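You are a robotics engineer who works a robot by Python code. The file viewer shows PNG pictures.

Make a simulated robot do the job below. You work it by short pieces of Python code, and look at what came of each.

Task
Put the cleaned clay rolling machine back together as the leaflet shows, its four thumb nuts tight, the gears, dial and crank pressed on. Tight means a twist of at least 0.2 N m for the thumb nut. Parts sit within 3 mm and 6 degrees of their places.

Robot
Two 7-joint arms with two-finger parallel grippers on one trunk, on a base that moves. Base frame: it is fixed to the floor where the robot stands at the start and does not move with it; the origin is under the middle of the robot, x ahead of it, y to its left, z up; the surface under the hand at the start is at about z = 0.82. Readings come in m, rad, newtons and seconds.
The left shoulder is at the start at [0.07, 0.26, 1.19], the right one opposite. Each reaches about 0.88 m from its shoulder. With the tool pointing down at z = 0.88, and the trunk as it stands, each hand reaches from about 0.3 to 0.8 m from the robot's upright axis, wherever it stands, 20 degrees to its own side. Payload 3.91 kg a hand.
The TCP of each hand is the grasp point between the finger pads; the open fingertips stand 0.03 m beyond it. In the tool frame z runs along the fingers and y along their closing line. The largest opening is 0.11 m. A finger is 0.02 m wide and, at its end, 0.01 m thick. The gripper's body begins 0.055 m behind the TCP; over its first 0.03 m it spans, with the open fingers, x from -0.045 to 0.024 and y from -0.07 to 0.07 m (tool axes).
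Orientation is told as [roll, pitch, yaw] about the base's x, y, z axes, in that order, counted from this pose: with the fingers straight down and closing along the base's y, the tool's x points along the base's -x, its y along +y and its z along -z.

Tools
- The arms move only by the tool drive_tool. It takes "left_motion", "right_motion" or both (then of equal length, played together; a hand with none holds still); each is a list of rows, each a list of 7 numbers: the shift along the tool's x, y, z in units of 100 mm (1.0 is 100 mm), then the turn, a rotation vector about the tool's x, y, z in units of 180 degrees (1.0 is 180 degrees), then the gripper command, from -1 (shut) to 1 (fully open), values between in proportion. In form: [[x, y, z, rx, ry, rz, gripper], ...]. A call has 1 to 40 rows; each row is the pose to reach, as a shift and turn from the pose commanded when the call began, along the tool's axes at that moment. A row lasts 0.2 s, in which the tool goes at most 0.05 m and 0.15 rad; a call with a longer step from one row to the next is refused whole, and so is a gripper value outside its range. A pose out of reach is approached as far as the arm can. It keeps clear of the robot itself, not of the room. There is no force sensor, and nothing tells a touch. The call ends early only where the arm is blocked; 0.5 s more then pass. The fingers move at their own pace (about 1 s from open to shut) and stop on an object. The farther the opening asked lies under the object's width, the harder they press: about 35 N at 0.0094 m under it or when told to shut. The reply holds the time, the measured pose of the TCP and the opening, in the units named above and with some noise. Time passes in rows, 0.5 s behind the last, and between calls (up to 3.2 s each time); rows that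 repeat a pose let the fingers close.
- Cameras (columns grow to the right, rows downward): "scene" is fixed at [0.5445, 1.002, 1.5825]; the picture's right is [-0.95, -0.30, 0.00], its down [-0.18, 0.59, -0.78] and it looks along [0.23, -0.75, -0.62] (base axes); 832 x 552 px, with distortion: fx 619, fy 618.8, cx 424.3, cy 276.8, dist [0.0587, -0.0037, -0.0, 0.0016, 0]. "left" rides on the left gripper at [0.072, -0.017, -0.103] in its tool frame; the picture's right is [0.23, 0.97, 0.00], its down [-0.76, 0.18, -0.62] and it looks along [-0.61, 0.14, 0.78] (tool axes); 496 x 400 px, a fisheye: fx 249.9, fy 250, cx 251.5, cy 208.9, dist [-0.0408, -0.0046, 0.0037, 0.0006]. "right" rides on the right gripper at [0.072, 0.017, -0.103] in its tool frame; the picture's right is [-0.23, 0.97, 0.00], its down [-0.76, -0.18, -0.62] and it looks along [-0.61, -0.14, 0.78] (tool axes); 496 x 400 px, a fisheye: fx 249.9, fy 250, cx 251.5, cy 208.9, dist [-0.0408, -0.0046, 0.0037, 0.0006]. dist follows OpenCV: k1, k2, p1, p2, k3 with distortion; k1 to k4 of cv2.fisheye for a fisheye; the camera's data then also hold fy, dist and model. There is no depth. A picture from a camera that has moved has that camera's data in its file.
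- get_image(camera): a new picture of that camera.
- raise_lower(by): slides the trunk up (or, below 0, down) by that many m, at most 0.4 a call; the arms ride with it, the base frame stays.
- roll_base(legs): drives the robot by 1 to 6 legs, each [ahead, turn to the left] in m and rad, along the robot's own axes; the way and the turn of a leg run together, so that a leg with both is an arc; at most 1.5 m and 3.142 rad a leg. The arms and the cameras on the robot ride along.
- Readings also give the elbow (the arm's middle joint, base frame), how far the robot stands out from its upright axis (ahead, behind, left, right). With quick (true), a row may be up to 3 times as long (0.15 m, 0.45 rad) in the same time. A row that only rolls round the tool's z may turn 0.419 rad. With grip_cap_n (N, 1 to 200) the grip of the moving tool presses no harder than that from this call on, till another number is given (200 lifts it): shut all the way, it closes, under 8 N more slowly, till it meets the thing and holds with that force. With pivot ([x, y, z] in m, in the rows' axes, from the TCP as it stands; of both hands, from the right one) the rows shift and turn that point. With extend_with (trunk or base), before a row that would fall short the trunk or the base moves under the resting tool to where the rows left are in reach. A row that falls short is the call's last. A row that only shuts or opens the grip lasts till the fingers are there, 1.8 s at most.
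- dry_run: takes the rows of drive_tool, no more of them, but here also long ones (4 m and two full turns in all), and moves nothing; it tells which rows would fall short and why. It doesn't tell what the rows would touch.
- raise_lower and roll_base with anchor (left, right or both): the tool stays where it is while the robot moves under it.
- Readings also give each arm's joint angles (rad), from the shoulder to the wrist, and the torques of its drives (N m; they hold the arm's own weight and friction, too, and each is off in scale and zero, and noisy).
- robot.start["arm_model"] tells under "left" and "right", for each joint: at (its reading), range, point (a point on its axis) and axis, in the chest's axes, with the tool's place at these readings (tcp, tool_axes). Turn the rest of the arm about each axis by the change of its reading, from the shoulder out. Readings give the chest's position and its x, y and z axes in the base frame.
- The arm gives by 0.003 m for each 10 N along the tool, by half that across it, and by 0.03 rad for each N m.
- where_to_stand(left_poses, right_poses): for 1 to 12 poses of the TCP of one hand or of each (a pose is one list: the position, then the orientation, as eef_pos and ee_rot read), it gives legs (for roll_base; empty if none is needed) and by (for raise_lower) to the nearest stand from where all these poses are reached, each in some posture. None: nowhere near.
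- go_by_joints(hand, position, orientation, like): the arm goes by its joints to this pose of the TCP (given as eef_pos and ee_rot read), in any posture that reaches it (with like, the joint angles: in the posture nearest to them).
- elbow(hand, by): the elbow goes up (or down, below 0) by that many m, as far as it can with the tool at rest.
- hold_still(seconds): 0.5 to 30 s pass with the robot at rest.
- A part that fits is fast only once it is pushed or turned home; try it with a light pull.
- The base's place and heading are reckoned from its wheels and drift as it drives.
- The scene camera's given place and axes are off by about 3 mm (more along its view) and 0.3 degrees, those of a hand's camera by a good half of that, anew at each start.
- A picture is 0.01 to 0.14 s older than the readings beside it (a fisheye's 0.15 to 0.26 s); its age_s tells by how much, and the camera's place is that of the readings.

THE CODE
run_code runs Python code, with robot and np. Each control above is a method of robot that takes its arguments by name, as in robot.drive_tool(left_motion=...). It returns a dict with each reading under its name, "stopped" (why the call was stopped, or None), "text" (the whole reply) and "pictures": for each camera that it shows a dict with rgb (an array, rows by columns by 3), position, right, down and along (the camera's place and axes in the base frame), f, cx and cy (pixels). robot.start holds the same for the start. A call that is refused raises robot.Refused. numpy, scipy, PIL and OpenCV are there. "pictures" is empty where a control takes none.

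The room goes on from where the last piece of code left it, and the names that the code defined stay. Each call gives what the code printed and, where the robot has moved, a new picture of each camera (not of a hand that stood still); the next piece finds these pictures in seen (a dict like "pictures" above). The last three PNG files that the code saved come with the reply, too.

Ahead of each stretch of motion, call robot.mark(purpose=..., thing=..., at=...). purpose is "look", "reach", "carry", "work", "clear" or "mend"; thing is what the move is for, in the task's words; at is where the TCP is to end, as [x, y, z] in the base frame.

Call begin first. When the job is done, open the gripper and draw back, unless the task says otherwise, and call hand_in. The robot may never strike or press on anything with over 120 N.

Request:
begin()

```text
The code runs in /workdir/runs/start0.
time: 0.0
left_eef_pos: [0.6129, 0.1321, 1.1698]
left_ee_rot: [0.0, 0.0, -0.001]
left_gripper_width: 0.11
left_joint angles: [2.215, -0.003, -2.21, 0.99, -1.459, 0.871, 2.395]
left_joint torques: [17.27, 1.44, 5.9, -1.68, -0.12, -0.09, -0.4]
left_elbow: [0.3828, 0.2344, 1.4043]
right_eef_pos: [0.5632, -0.2896, 1.1076]
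right_ee_rot: [0.001, -0.001, -0.001]
right_gripper_width: 0.1102
right_joint angles: [2.171, 0.522, -2.035, 1.527, -1.459, 0.517, 2.484]
right_joint torques: [21.42, -3.42, 6.42, -3.06, -0.32, 0.18, -0.06]
right_elbow: [0.3601, -0.4242, 1.3731]
trunk travel left (down, up): [-0.7, 0.24]
robot x, y, heading: [0.0009, 0.0022, -0.003]
stands out: [0.667, 0.284, 0.329, 0.507]
chest position: [-0.0005, -0.0003, 1.1908]
chest axes: [[1.0, 0.0, -0.0002], [0.0, 1.0, 0.0001], [0.0002, -0.0001, 1.0]]
at 0 s; pictures: scene, right, left
```

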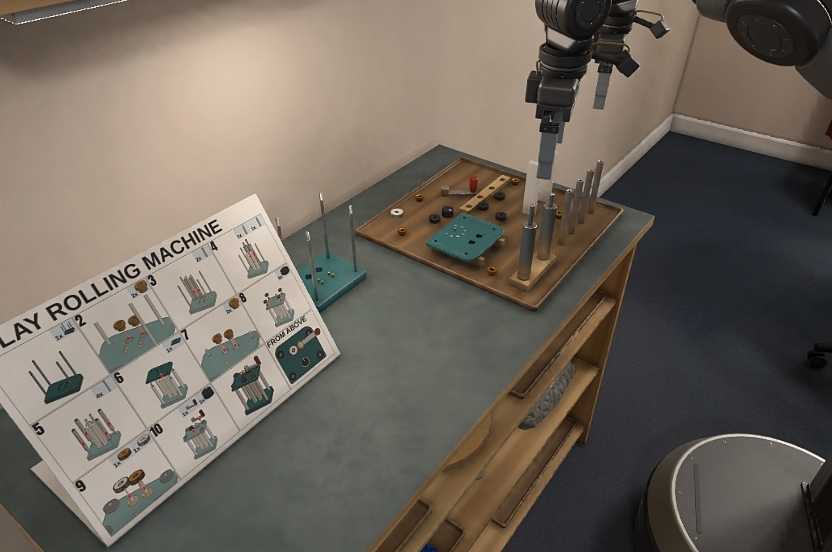

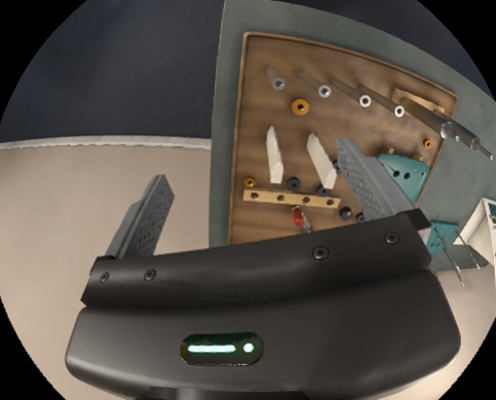

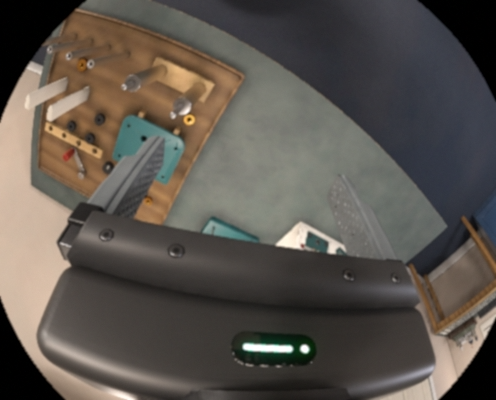

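```python
import numpy as np, cv2
from PIL import Image
print(robot.start.keys())
print(robot.start['arm_model'])
for k,v in robot.start['pictures'].items():
    print(k,{a:b for a,b in v.items() if a!='rgb'})
im=robot.start['pictures']['scene']['rgb']
def crop(im,x0,y0,x1,y1,s,name):
    c=cv2.resize(im[y0:y1,x0:x1],None,fx=s,fy=s,interpolation=cv2.INTER_CUBIC)
    Image.fromarray(c).save(name)
crop(im,0,180,360,552,3.5,'a.png')
crop(im,340,130,660,320,4.5,'b.png')
```

```text
dict_keys(['stopped', 'text', 'time', 'left_eef_pos', 'left_ee_rot', 'left_gripper_width', 'left_joint angles', 'left_joint torques', 'left_elbow', 'right_eef_pos', 'right_ee_rot', 'right_gripper_width', 'right_joint angles', 'right_joint torques', 'right_elbow', 'trunk travel left (down, up)', 'robot x, y, heading', 'stands out', 'chest position', 'chest axes', 'pictures', 'arm_model'])
{'left': {'at': [2.21465, -0.00332, -2.21046, 0.98908, -1.45997, 0.87022, 2.39546], 'range': [[-1.15192, 2.96706], [-0.40143, 2.56563], [-2.56563, 2.56563], [0.03491, 2.51327], [-1.46608, 1.46608], [-2.00713, 2.00713], [-3.00197, 3.00197]], 'point': [[0.0698, 0.1879, 0.0001], [0.0698, 0.2603, 0.0001], [0.1605, 0.2599, 0.0682], [0.3834, 0.2341, 0.2124], [0.5691, 0.0917, 0.2199], [0.6126, 0.1319, 0.1699], [0.6127, 0.1319, 0.1149]], 'axis': [[0.0, -1.0, 0.0001], [-0.6005, 0.0001, 0.7996], [-0.7996, 0.0033, -0.6005], [0.4834, 0.5969, -0.6404], [-0.4724, -0.438, -0.7648], [-0.679, 0.7341, -0.0011], [-0.0011, 0.0004, 1.0]], 'slides': [False, False, False, False, False, False, False], 'tcp': [0.6129, 0.1319, -0.0201], 'tool_axes': [[-1.0, -0.0003, -0.0011], [-0.0003, 1.0, -0.0004], [0.0011, -0.0004, -1.0]]}, 'right': {'at': [2.17171, 0.52203, -2.03488, 1.52786, -1.45997, 0.51749, 2.48378], 'range': [[-1.15192, 2.96706],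 [-0.40143, 2.56563], [-2.56563, 2.56563], [0.03491, 2.51327], [-1.46608, 1.46608], [-2.00713, 2.00713], [-3.00197, 3.00197]], 'point': [[0.0698, -0.1877, 0.0001], [0.0698, -0.26, 0.0001], [0.1509, -0.3166, 0.0558], [0.3595, -0.4246, 0.182], [0.5319, -0.2664, 0.1751], [0.5623, -0.2898, 0.1077], [0.5623, -0.2898, 0.0527]], 'axis': [[0.0, -1.0, 0.0001], [0.5655, -0.0001, -0.8247], [0.7149, -0.4985, 0.4903], [-0.3217, 0.3881, 0.8637], [0.6876, -0.5313, 0.4949], [0.6114, 0.7913, 0.0002], [0.0003, 0.0, -1.0]], 'slides': [False, False, False, False, False, False, False], 'tcp': [0.5623, -0.2898, -0.0823], 'tool_axes': [[-1.0, 0.0, -0.0003], [0.0, 1.0, 0.0], [0.0003, 0.0, -1.0]]}}
scene {'position': array([0.5445, 1.002 , 1.5825]), 'right': array([-0.9549, -0.2969,  0.    ]), 'down': array([-0.1849,  0.5947, -0.7824]), 'along': array([ 0.2323, -0.7472, -0.6227]), 'f': 619.0, 'cx': 424.3, 'cy': 276.8, 'fy': 618.8, 'dist': array([ 0.0587, -0.0037, -0.    ,  0.0016,  0.    ]), 'model': 'radial', 'age_s': 0.103}
right {'position': array([ 0.4904, -0.2708,  1.2112]), 'right': array([0.2268, 0.9739, 0.0032]), 'down': array([ 0.7616, -0.1794,  0.6228]), 'along': array([ 0.6071, -0.1388, -0.7824]), 'f': 249.9, 'cx': 251.5, 'cy': 208.9, 'fy': 250.0, 'dist': array([-0.0408, -0.0046,  0.0037,  0.0006]), 'model': 'fisheye', 'age_s': 0.218}
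left {'position': array([0.5423, 0.1152, 1.2727]), 'right': array([-0.2272,  0.9739, -0.0021]), 'down': array([0.7605, 0.1787, 0.6243]), 'along': array([ 0.6083,  0.1402, -0.7813]), 'f': 249.9, 'cx': 251.5, 'cy': 208.9, 'fy': 250.0, 'dist': array([-0.0408, -0.0046,  0.0037,  0.0006]), 'model': 'fisheye', 'age_s': 0.208}
at 0 s; pictures: a.png, b.png
```

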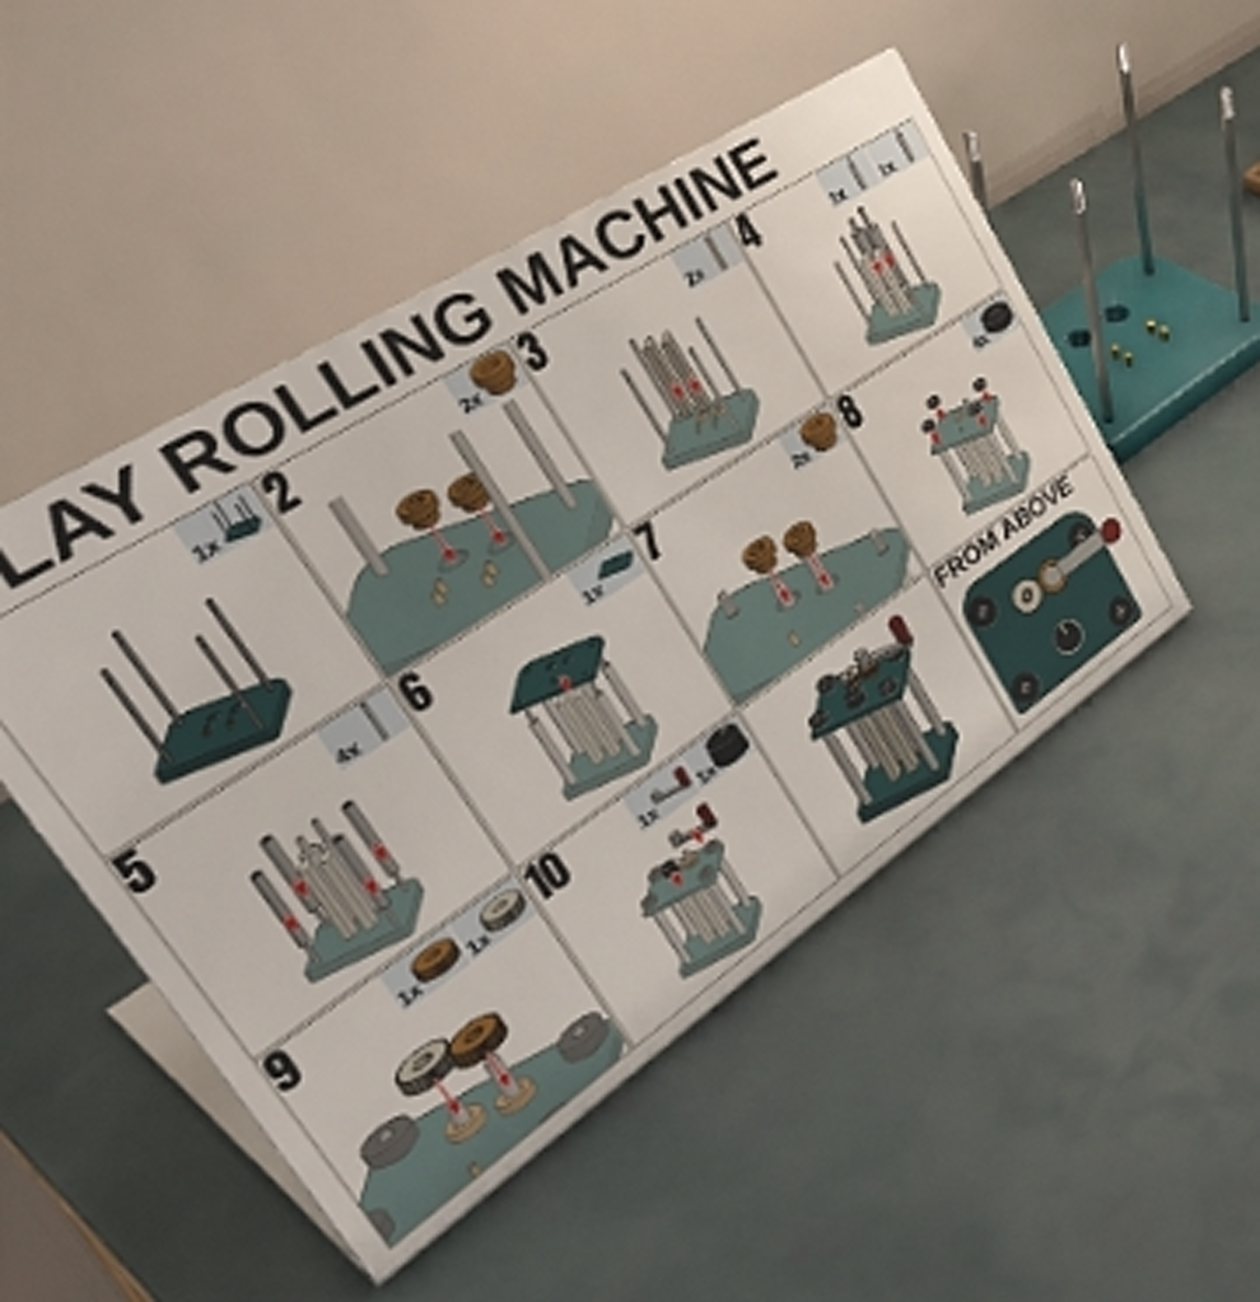

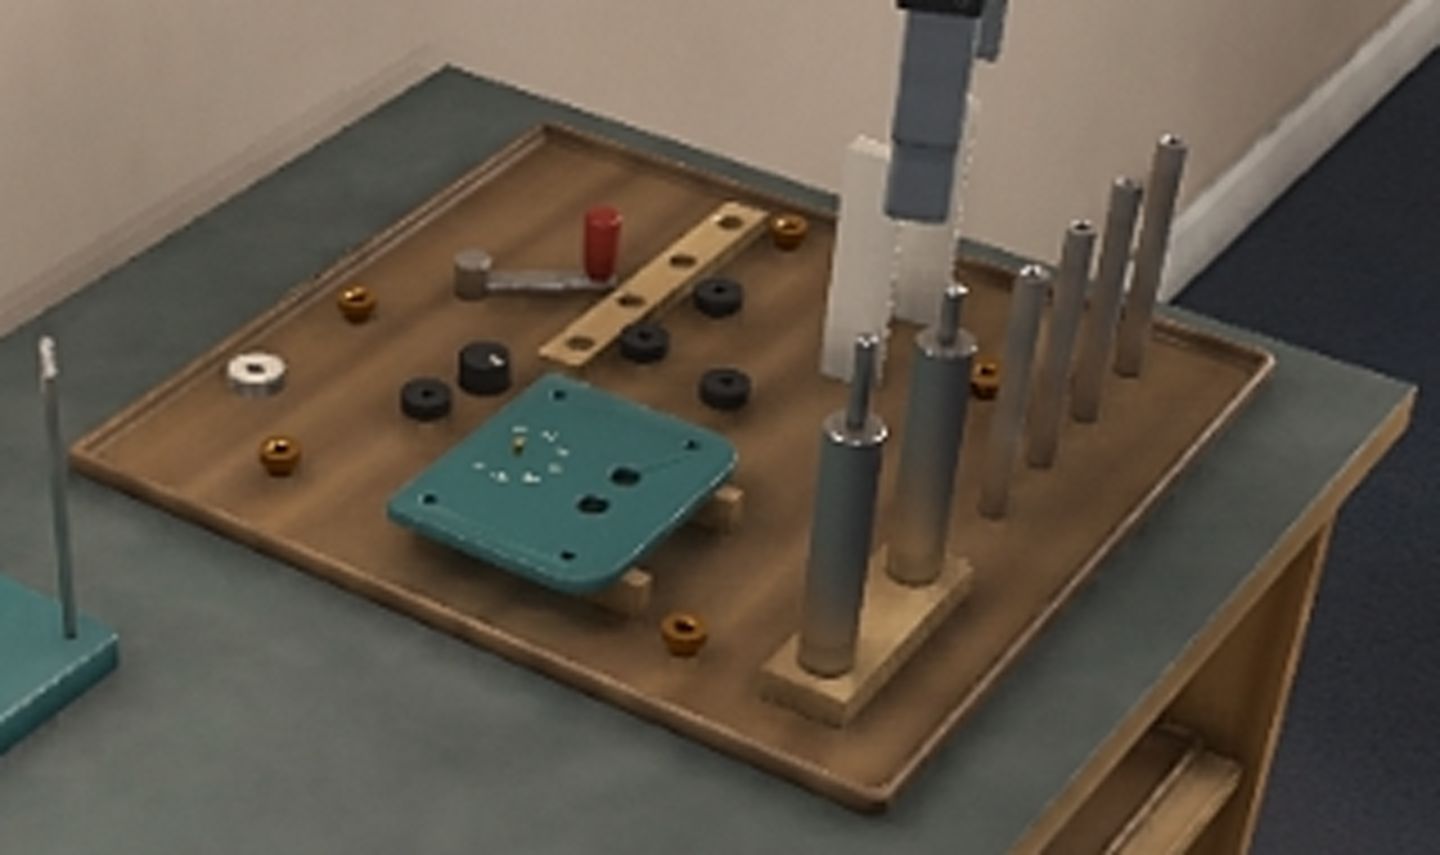

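```python
import time, pickle
def grab(cam,n=6):
    ims=[];
    for i in range(n):
        r=robot.get_image(camera=cam)
        p=r['pictures'][cam]; ims.append(p['rgb'].astype(np.float32))
    p=dict(p); p['f32']=np.mean(ims,0); p['rgb']=np.clip(p['f32']+.5,0,255).astype(np.uint8)
    p['r']={k:v for k,v in r.items() if k!='pictures'}
    return p
t=time.time()
S0=grab('scene',12); R0=grab('right',8); L0=grab('left',8)
print(time.time()-t, S0['r']['time'], L0['r']['time'])
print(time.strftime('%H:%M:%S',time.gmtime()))
def crop(im,x0,y0,x1,y1,s,name,gam=1.0):
    c=cv2.resize(im[y0:y1,x0:x1].astype(np.float32),None,fx=s,fy=s,interpolation=cv2.INTER_CUBIC)
    c=255*(np.clip(c,0,255)/255)**gam
    Image.fromarray(c.astype(np.uint8)).save(name)
# rectify leaflet
src=np.float32([[0,334],[255,194],[340,353],[108,546]])
crop(S0['f32'],130,195,345,400,6,'a.png',0.8)
crop(R0['f32'],220,20,496,290,4.5,'b.png',0.8)
crop(L0['f32'],10,0,260,250,5,'c.png',0.8)
```

```text
Traceback (most recent call last):
  File "code2", line 13, in <module>
    print(time.time()-t, S0['r']['time'], L0['r']['time'])
                         ~~~~~~~^^^^^^^^
KeyError: 'time'
at 0 s; pictures: none, as the robot has not moved
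```

```python
print(S0['r'])
def crop(im,x0,y0,x1,y1,s,name,gam=1.0):
    c=cv2.resize(im[y0:y1,x0:x1].astype(np.float32),None,fx=s,fy=s,interpolation=cv2.INTER_CUBIC)
    c=255*(np.clip(c,0,255)/255)**gam
    Image.fromarray(c.astype(np.uint8)).save(name)
crop(S0['f32'],130,195,345,400,6,'a.png',0.8)
crop(R0['f32'],220,20,496,290,4.5,'b.png',0.8)
crop(L0['f32'],10,0,260,250,5,'c.png',0.8)
```

```text
{'stopped': None, 'text': 'taken', 'taken': ''}
at 0 s; pictures: a.png, b.png, c.png
```

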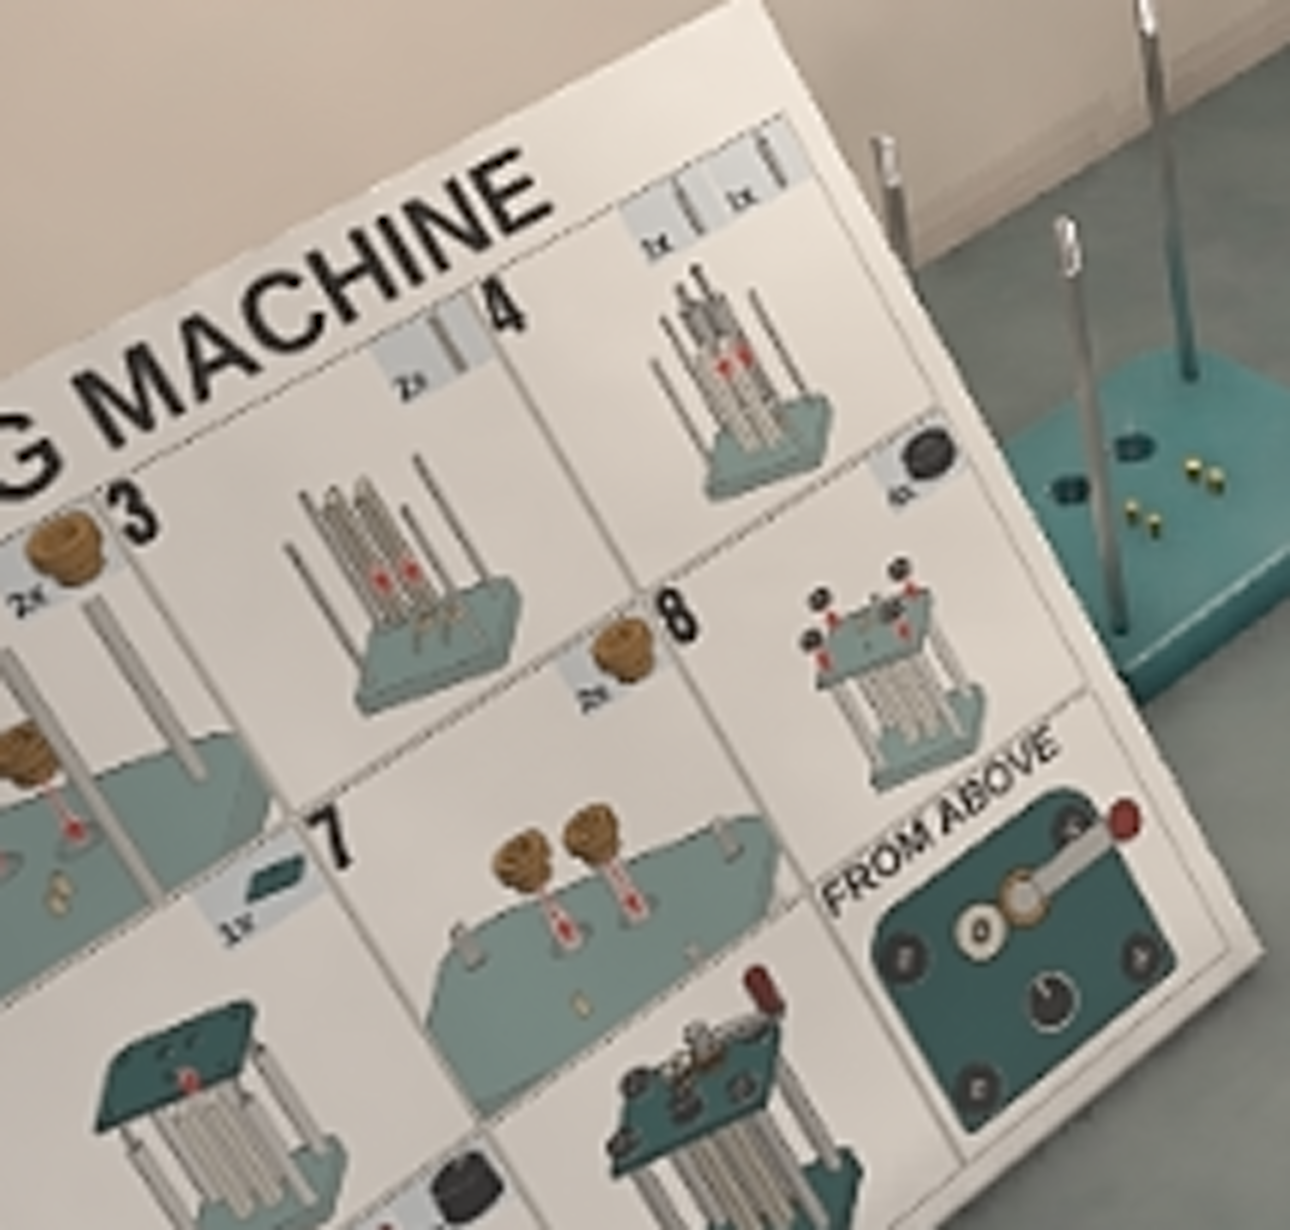

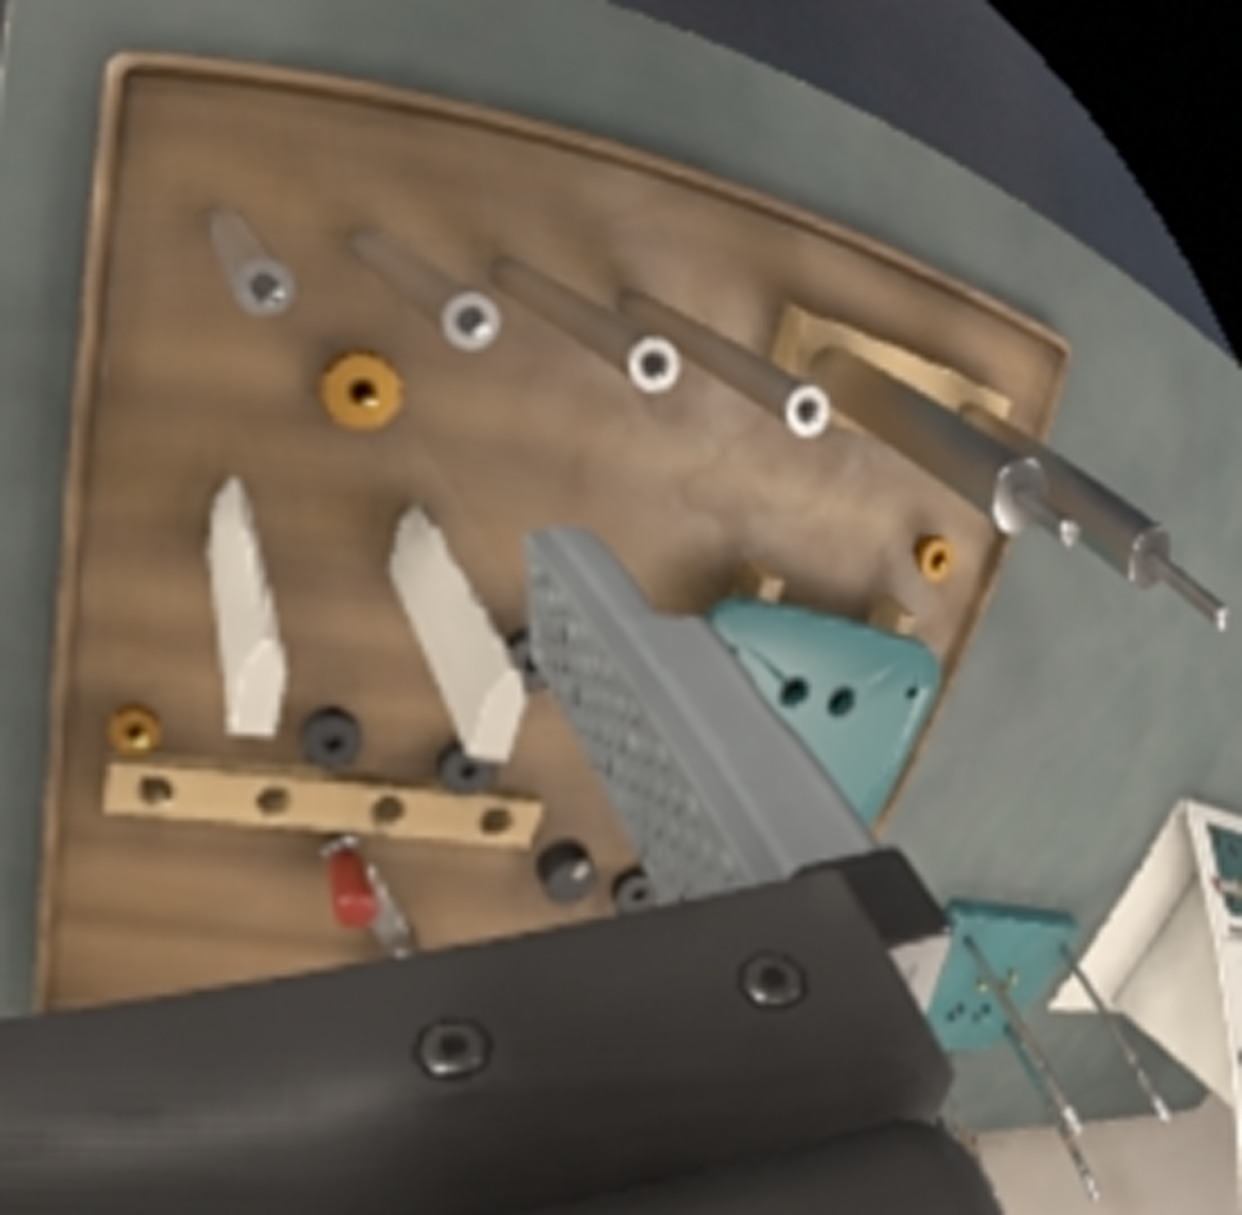

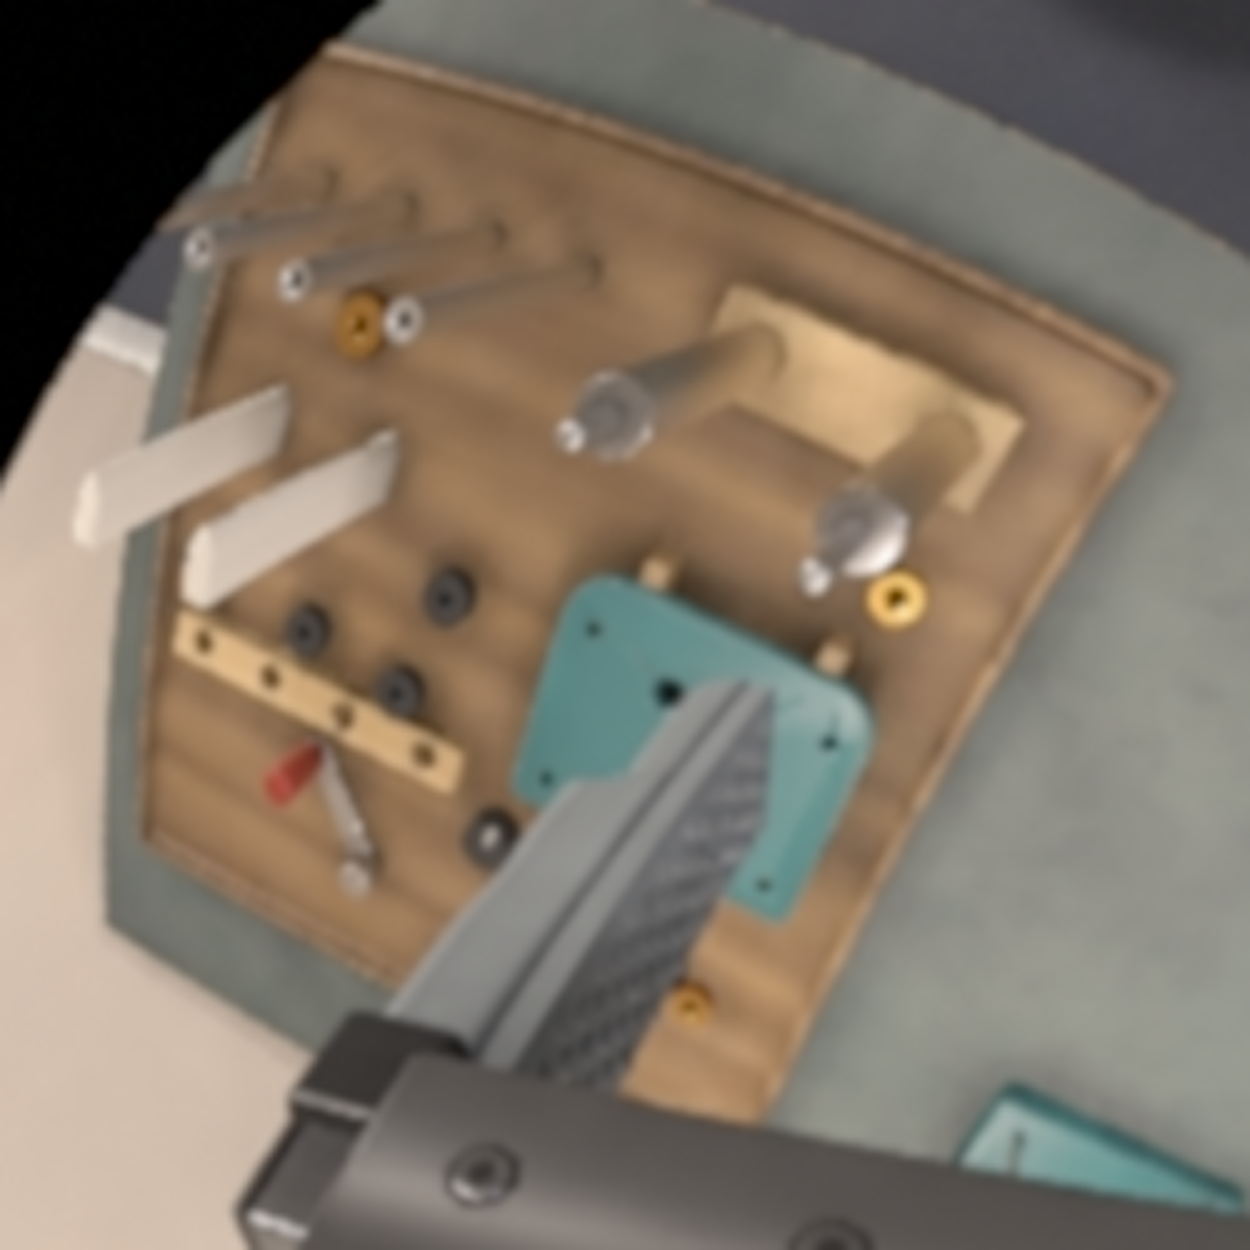

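```python
lib = r'''
import numpy as np, cv2, pickle, time
from PIL import Image
from scipy.spatial.transform import Rotation as Rot
from scipy.optimize import least_squares
np.set_printoptions(precision=4,suppress=True,linewidth=160)
def camR(p):
    M=np.array([p['right'],p['down'],p['along']],float)
    u,s,vt=np.linalg.svd(M); return u@vt
def proj(p,X):
    X=np.asarray(X,float); sh=X.shape[:-1]; X=X.reshape(-1,3)
    c=(X-p['position'])@camR(p).T; d=p['dist']
    if p['model']=='fisheye':
        r=np.hypot(c[:,0],c[:,1])+1e-12; th=np.arctan2(r,c[:,2])
        td=th*(1+d[0]*th**2+d[1]*th**4+d[2]*th**6+d[3]*th**8)
        x=td*c[:,0]/r; y=td*c[:,1]/r
    else:
        a=c[:,0]/c[:,2]; b=c[:,1]/c[:,2]; r2=a*a+b*b; k=1+d[0]*r2+d[1]*r2*r2+d[4]*r2**3
        x=a*k+2*d[2]*a*b+d[3]*(r2+2*a*a); y=b*k+d[2]*(r2+2*b*b)+2*d[3]*a*b
    return np.stack([p['f']*x+p['cx'],p['fy']*y+p['cy']],-1).reshape(sh+(2,))
def ray(p,uv):
    uv=np.asarray(uv,float); sh=uv.shape[:-1]; uv=uv.reshape(-1,2); d=p['dist']
    x=(uv[:,0]-p['cx'])/p['f']; y=(uv[:,1]-p['cy'])/p['fy']
    if p['model']=='fisheye':
        td=np.hypot(x,y)+1e-12; th=td.copy()
        for i in range(20): th=td/(1+d[0]*th**2+d[1]*th**4+d[2]*th**6+d[3]*th**8)
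        c=np.stack([np.sin(th)*x/td,np.sin(th)*y/td,np.cos(th)],-1)
    else:
        a,b=x.copy(),y.copy()
        for i in range(20):
            r2=a*a+b*b; k=1+d[0]*r2+d[1]*r2*r2+d[4]*r2**3
            a=(x-2*d[2]*a*b-d[3]*(r2+2*a*a))/k; b=(y-d[2]*(r2+2*b*b)-2*d[3]*a*b)/k
        c=np.stack([a,b,np.ones_like(a)],-1); c/=np.linalg.norm(c,axis=1)[:,None]
    return (c@camR(p)).reshape(sh+(3,))
def onz(p,uv,z):
    d=ray(p,uv); t=(z-p['position'][2])/d[...,2]
    return p['position']+d*t[...,None]
def tri(obs):
    A=np.zeros((3,3)); b=np.zeros(3)
    for p,uv in obs:
        d=ray(p,uv); M=np.eye(3)-np.outer(d,d); A+=M; b+=M@p['position']
    X=np.linalg.solve(A,b)
    def f(X): return np.concatenate([proj(p,X)-np.array(uv) for p,uv in obs])
    r=least_squares(f,X); return r.x, r.fun
def img(p): return p['f32'] if 'f32' in p else p['rgb'].astype(np.float32)
def save(c,name,gam=1.0):
    c=255*(np.clip(c,0,255)/255)**gam
    Image.fromarray(c.astype(np.uint8)).save(name)
def zoom(p,x0,y0,x1,y1,s=None,name=None,gam=0.8,pts=None,curves=None,step=10,gain=1.0):
    """enlarged crop, with ticks in source pixels"""
    if s is None: s=min(1200/(x1-x0),1100/(y1-y0))
    W=int((x1-x0)*s); H=int((y1-y0)*s)
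    mx,my=np.meshgrid(x0+np.arange(W)/s,y0+np.arange(H)/s)
    c=cv2.remap(img(p),mx.astype(np.float32),my.astype(np.float32),cv2.INTER_CUBIC)*gain
    c=np.ascontiguousarray((255*(np.clip(c,0,255)/255)**gam).astype(np.uint8))
    for x in range(int(np.ceil(x0/step))*step,int(x1),step):
        X=int((x-x0)*s); cv2.line(c,(X,0),(X,8),(255,255,0),1); cv2.putText(c,str(x),(X-12,20),0,0.38,(255,255,0),1,cv2.LINE_AA)
    for y in range(int(np.ceil(y0/step))*step,int(y1),step):
        Y=int((y-y0)*s); cv2.line(c,(0,Y),(8,Y),(255,255,0),1); cv2.putText(c,str(y),(10,Y+4),0,0.38,(255,255,0),1,cv2.LINE_AA)
    cols=[(255,0,0),(0,255,0),(0,160,255),(255,0,255),(255,255,0),(0,255,255)]
    if pts is not None:
        for q in np.asarray(pts).reshape(-1,2):
            cv2.drawMarker(c,(int(round((q[0]-x0)*s)),int(round((q[1]-y0)*s))),(255,0,0),cv2.MARKER_CROSS,9,1)
    if curves is not None:
        for i,cu in enumerate(curves):
            q=((np.asarray(cu)-[x0,y0])*s*16).round().astype(np.int32)
            cv2.polylines(c,[q],False,cols[i%6],1,cv2.LINE_AA,4)
    if name: Image.fromarray(c).save(name)
    return c
def ortho(p,c,half,z,res=None,name=None,gam=0.8,pts=None,circ=None,step=0.01,gain=1.0):
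    """top view on plane z: up=+x, left=+y"""
    if np.isscalar(half): half=(half,half)
    if res is None: res=2*max(half)/1000
    H=int(2*half[0]/res); W=int(2*half[1]/res)
    j,i=np.meshgrid(np.arange(W),np.arange(H))
    X=np.stack([c[0]+half[0]-i*res,c[1]+half[1]-j*res,np.full(i.shape,z)],-1)
    uv=proj(p,X).astype(np.float32)
    o=cv2.remap(img(p),uv[...,0],uv[...,1],cv2.INTER_CUBIC)*gain
    o=np.ascontiguousarray((255*(np.clip(o,0,255)/255)**gam).astype(np.uint8))
    def px(q): return ((c[1]+half[1]-q[1])/res,(c[0]+half[0]-q[0])/res)
    for x in np.arange(np.ceil((c[0]-half[0])/step),(c[0]+half[0])/step)*step:
        Y=int(round(px((x,0))[1])); cv2.line(o,(0,Y),(8,Y),(255,255,0),1); cv2.putText(o,'%.0f'%(x*1000),(10,Y+4),0,0.38,(255,255,0),1,cv2.LINE_AA)
    for y in np.arange(np.ceil((c[1]-half[1])/step),(c[1]+half[1])/step)*step:
        Xp=int(round(px((0,y))[0])); cv2.line(o,(Xp,0),(Xp,8),(255,255,0),1); cv2.putText(o,'%.0f'%(y*1000),(Xp-12,20),0,0.38,(255,255,0),1,cv2.LINE_AA)
    if pts is not None:
        for q in pts:
            a=px(q); cv2.drawMarker(o,(int(round(a[0])),int(round(a[1]))),(255,0,0),cv2.MARKER_CROSS,9,1)
    if circ is not None:
        for q,r in circ:
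            a=px(q); cv2.circle(o,(int(a[0]*16),int(a[1]*16)),int(r/res*16),(0,255,0),1,cv2.LINE_AA,4)
    if name: Image.fromarray(o).save(name)
    return o
def circle(c,r,n=64,ax=None):
    t=np.linspace(0,2*np.pi,n+1); P=np.stack([r*np.cos(t),r*np.sin(t),0*t],-1)
    if ax is not None: P=P@np.asarray(ax).T
    return np.asarray(c)+P
'''
open('lib.py','w').write(lib); exec(lib)
zoom(S0,0,180,360,552,name='a.png',step=20)
# flatten the leaflet (undistorted homography)
und=lambda uv:(lambda c:c[...,:2]/c[...,2:])(ray(S0,uv)@camR(S0).T)
zoom(S0,250,170,400,330,name='b.png')
```

```text
at 0 s; pictures: a.png, b.png
```

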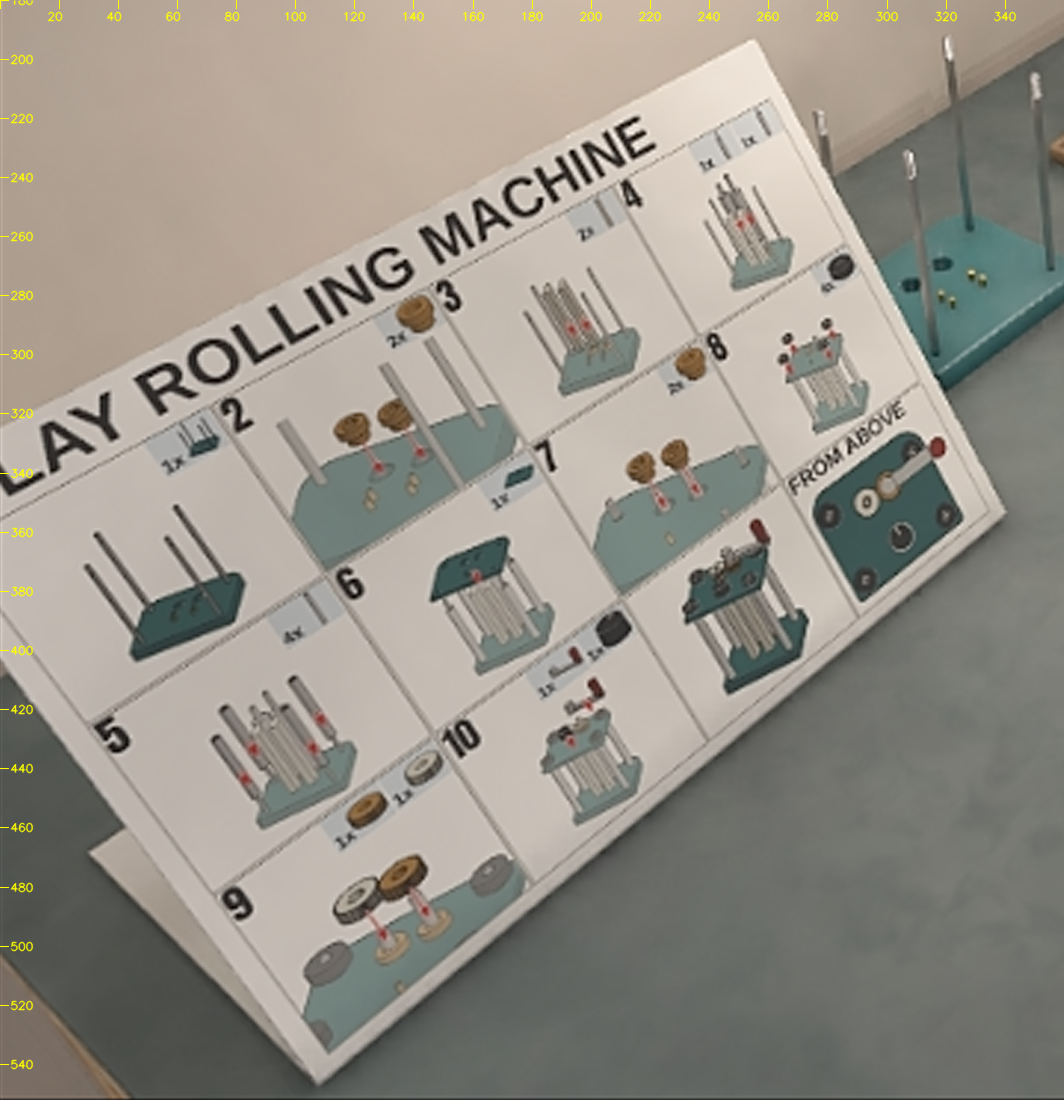

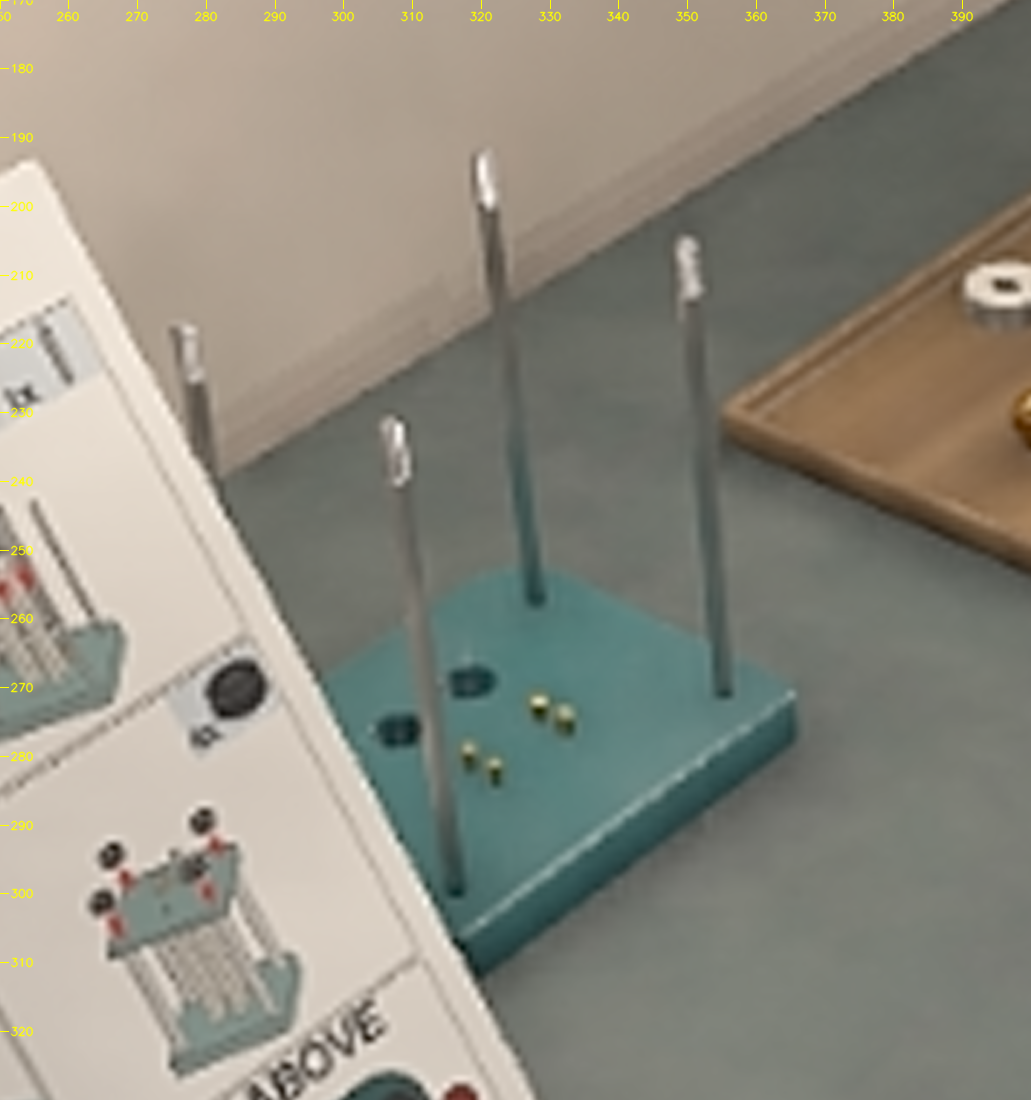

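```python
G=[((0,1),(31,425)),((0,2),(73,482)),((0,3),(111.5,536)),((4,0),(260.5,214)),((4,1),(286,263)),((4,2),(310.5,309.5)),((1,0),(73,315)),((2,0),(147,276)),((3,0),(208,242)),((3,3),(290,388))]
a=np.array([g[0] for g in G],float); b=und(np.array([g[1] for g in G],float))
H,_=cv2.findHomography(a,b)
def leaf(c0,r0,c1,r1,px,name):
    j,i=np.meshgrid(np.arange(c0,c1,1/px),np.arange(r0,r1,1/px))
    q=np.stack([j,i,np.ones_like(j)],-1)@H.T
    X=S0['position']+(q/q[...,2:])@camR(S0)
    uv=proj(S0,X).astype(np.float32)
    o=cv2.remap(S0['f32'],uv[...,0],uv[...,1],cv2.INTER_LANCZOS4)
    save(o*1.2,name,0.9)
leaf(0,0,4,3,350,'a.png')
leaf(2,2,4.05,3.05,700,'b.png')
zoom(R0,410,200,496,296,name='c.png')
```

```text
at 0 s; pictures: a.png, b.png, c.png
```

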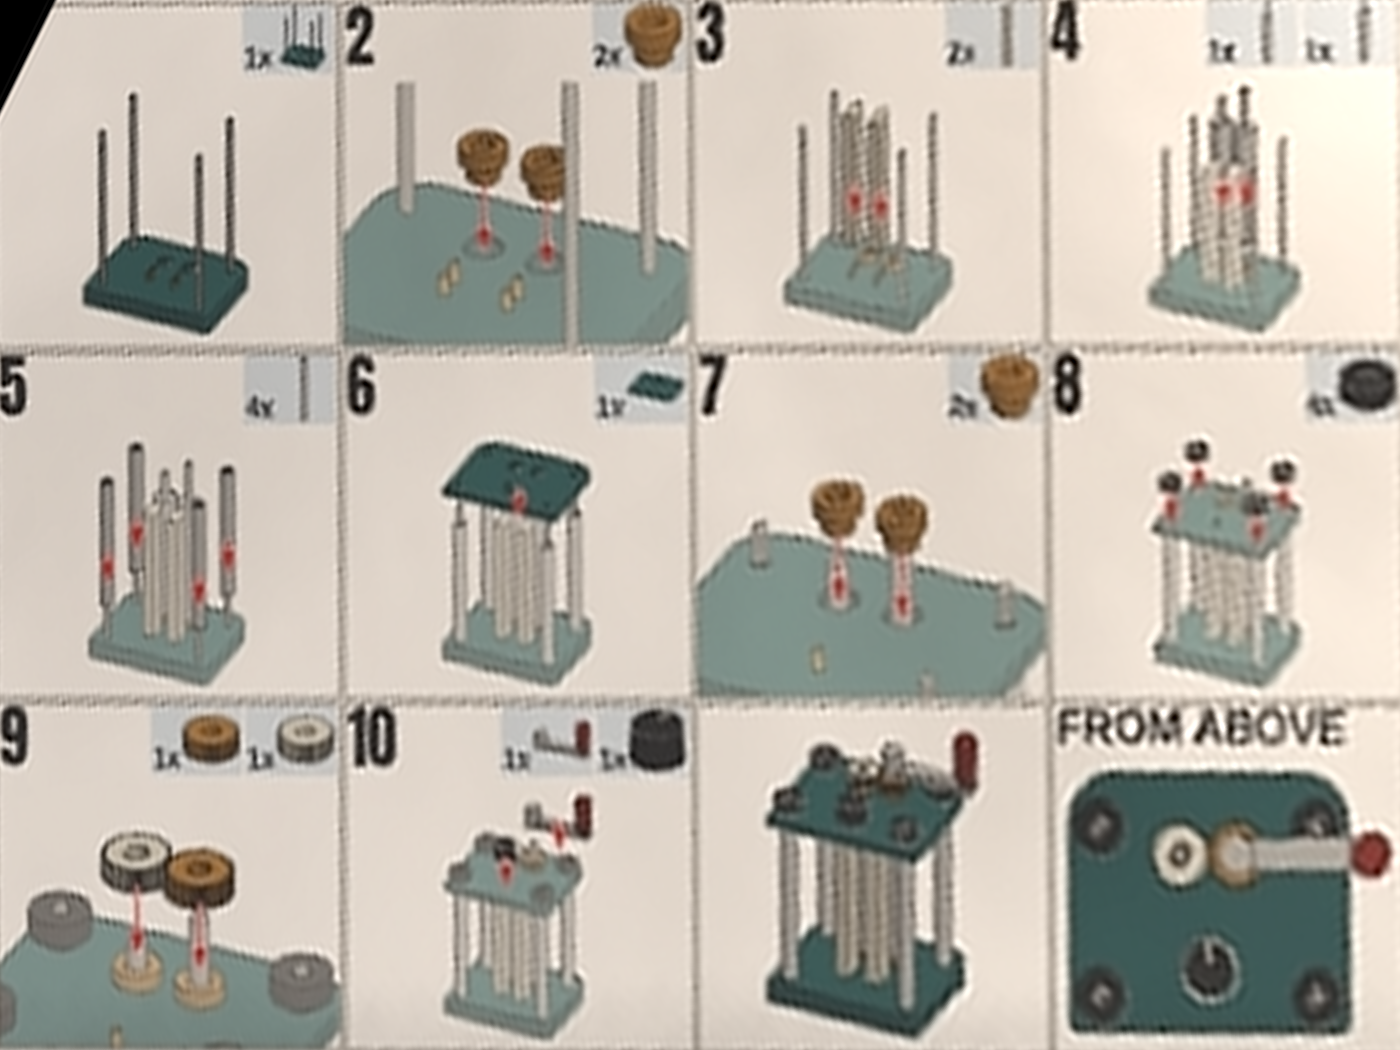

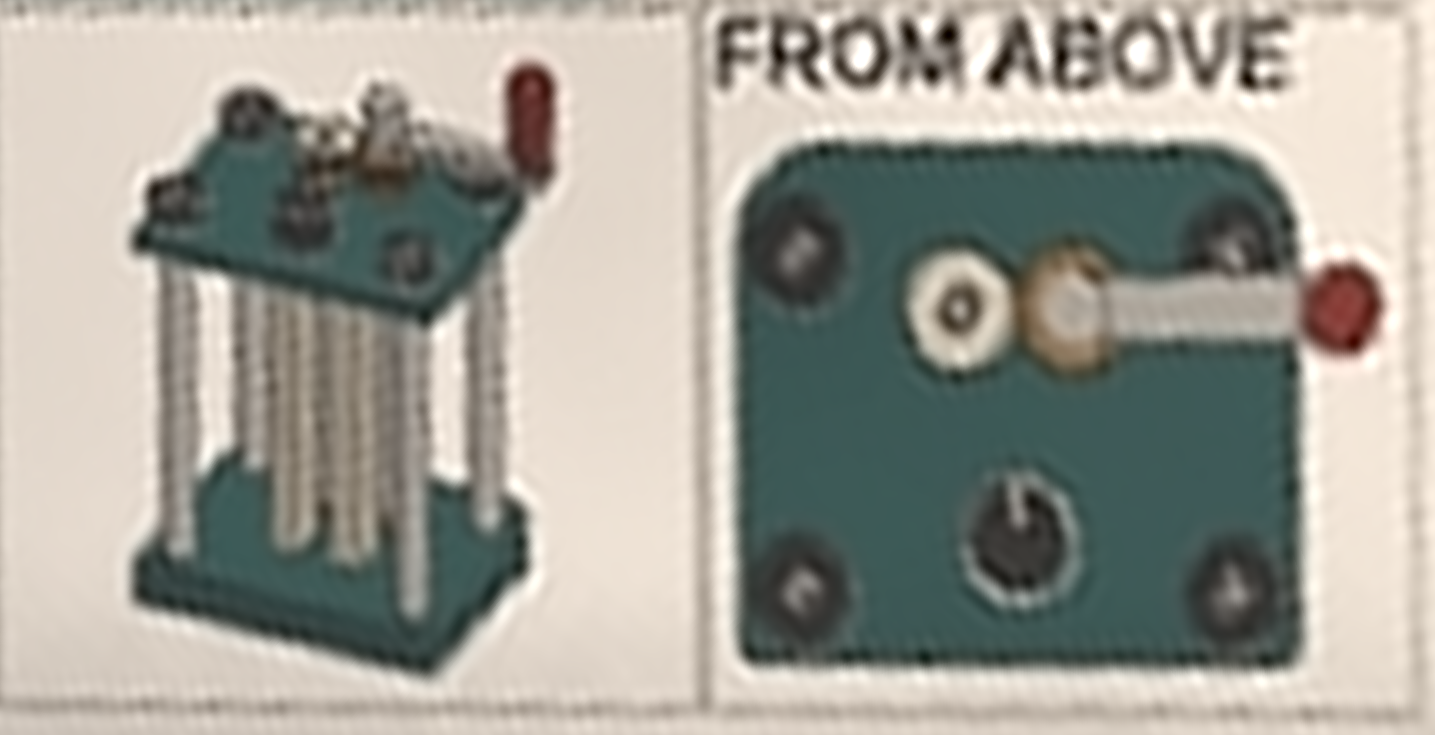

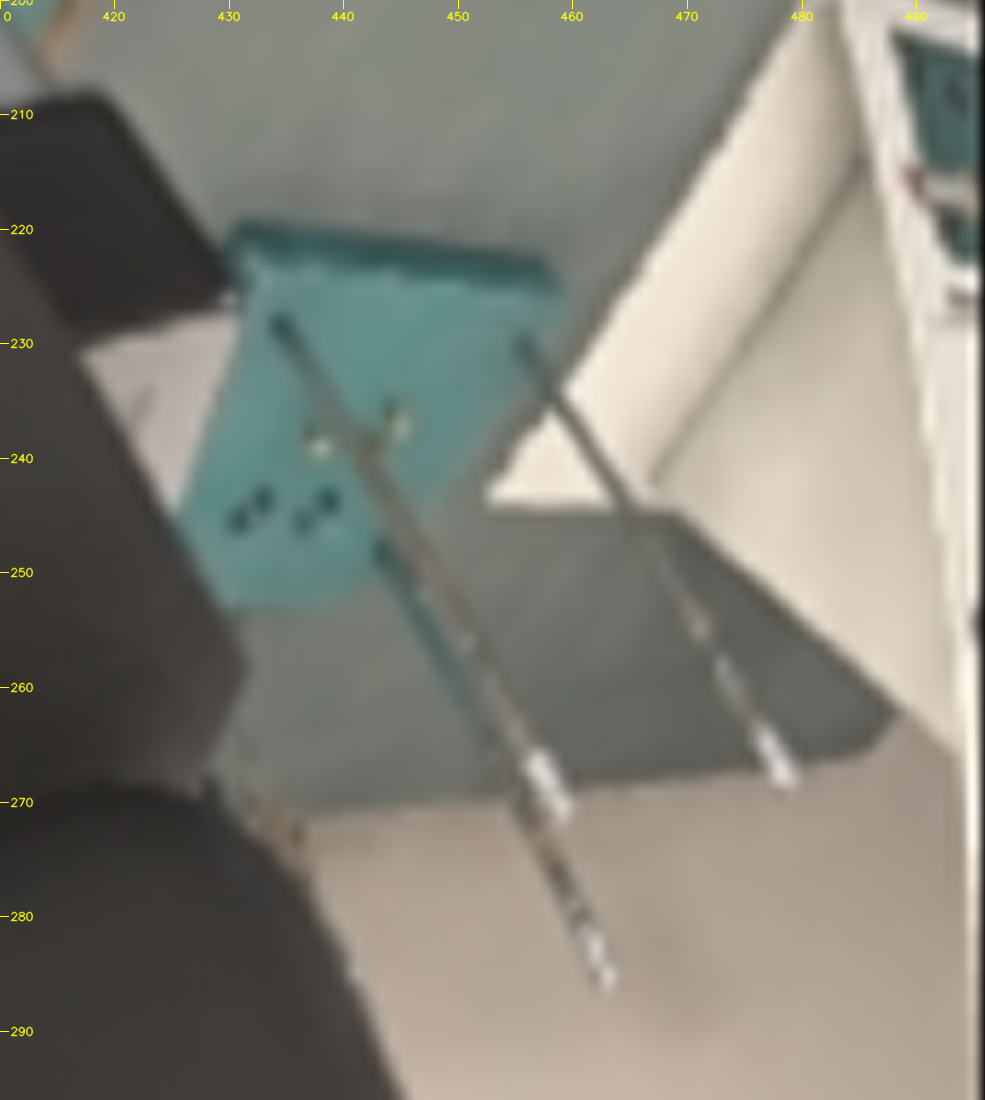

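```python
for n,a,b in [('NR tip',(350,205),(459,271)),('NR foot',(355.3,271),(434.5,228.3)),('NL tip',(307.3,231.3),(478.7,268.3)),('NL foot',(316.3,300),(455.7,230)),('FL tip',(277,217.5),(463,286))]:
    print(n,*tri([(S0,a),(R0,b)]))
zoom(S0,350,140,510,300,name='a.png')
zoom(S0,470,140,630,315,name='b.png')
zoom(R0,230,60,496,250,name='c.png')
```

```text
NR tip [0.9596 0.1229 0.9838] [-0.1889 -0.3368 -0.0258 -0.5175]
NR foot [0.9596 0.1254 0.8334] [-0.1879 -0.2368  0.009  -0.4138]
NL tip [0.9956 0.2245 0.9847] [-0.1218 -0.215  -0.0262 -0.3922]
NL foot [0.9953 0.2282 0.8337] [-0.2627 -0.3341  0.0106 -0.6754]
FL tip [1.0663 0.1992 0.9835] [-0.1663 -0.3448 -0.0502 -0.6343]
at 0 s; pictures: a.png, b.png, c.png
```

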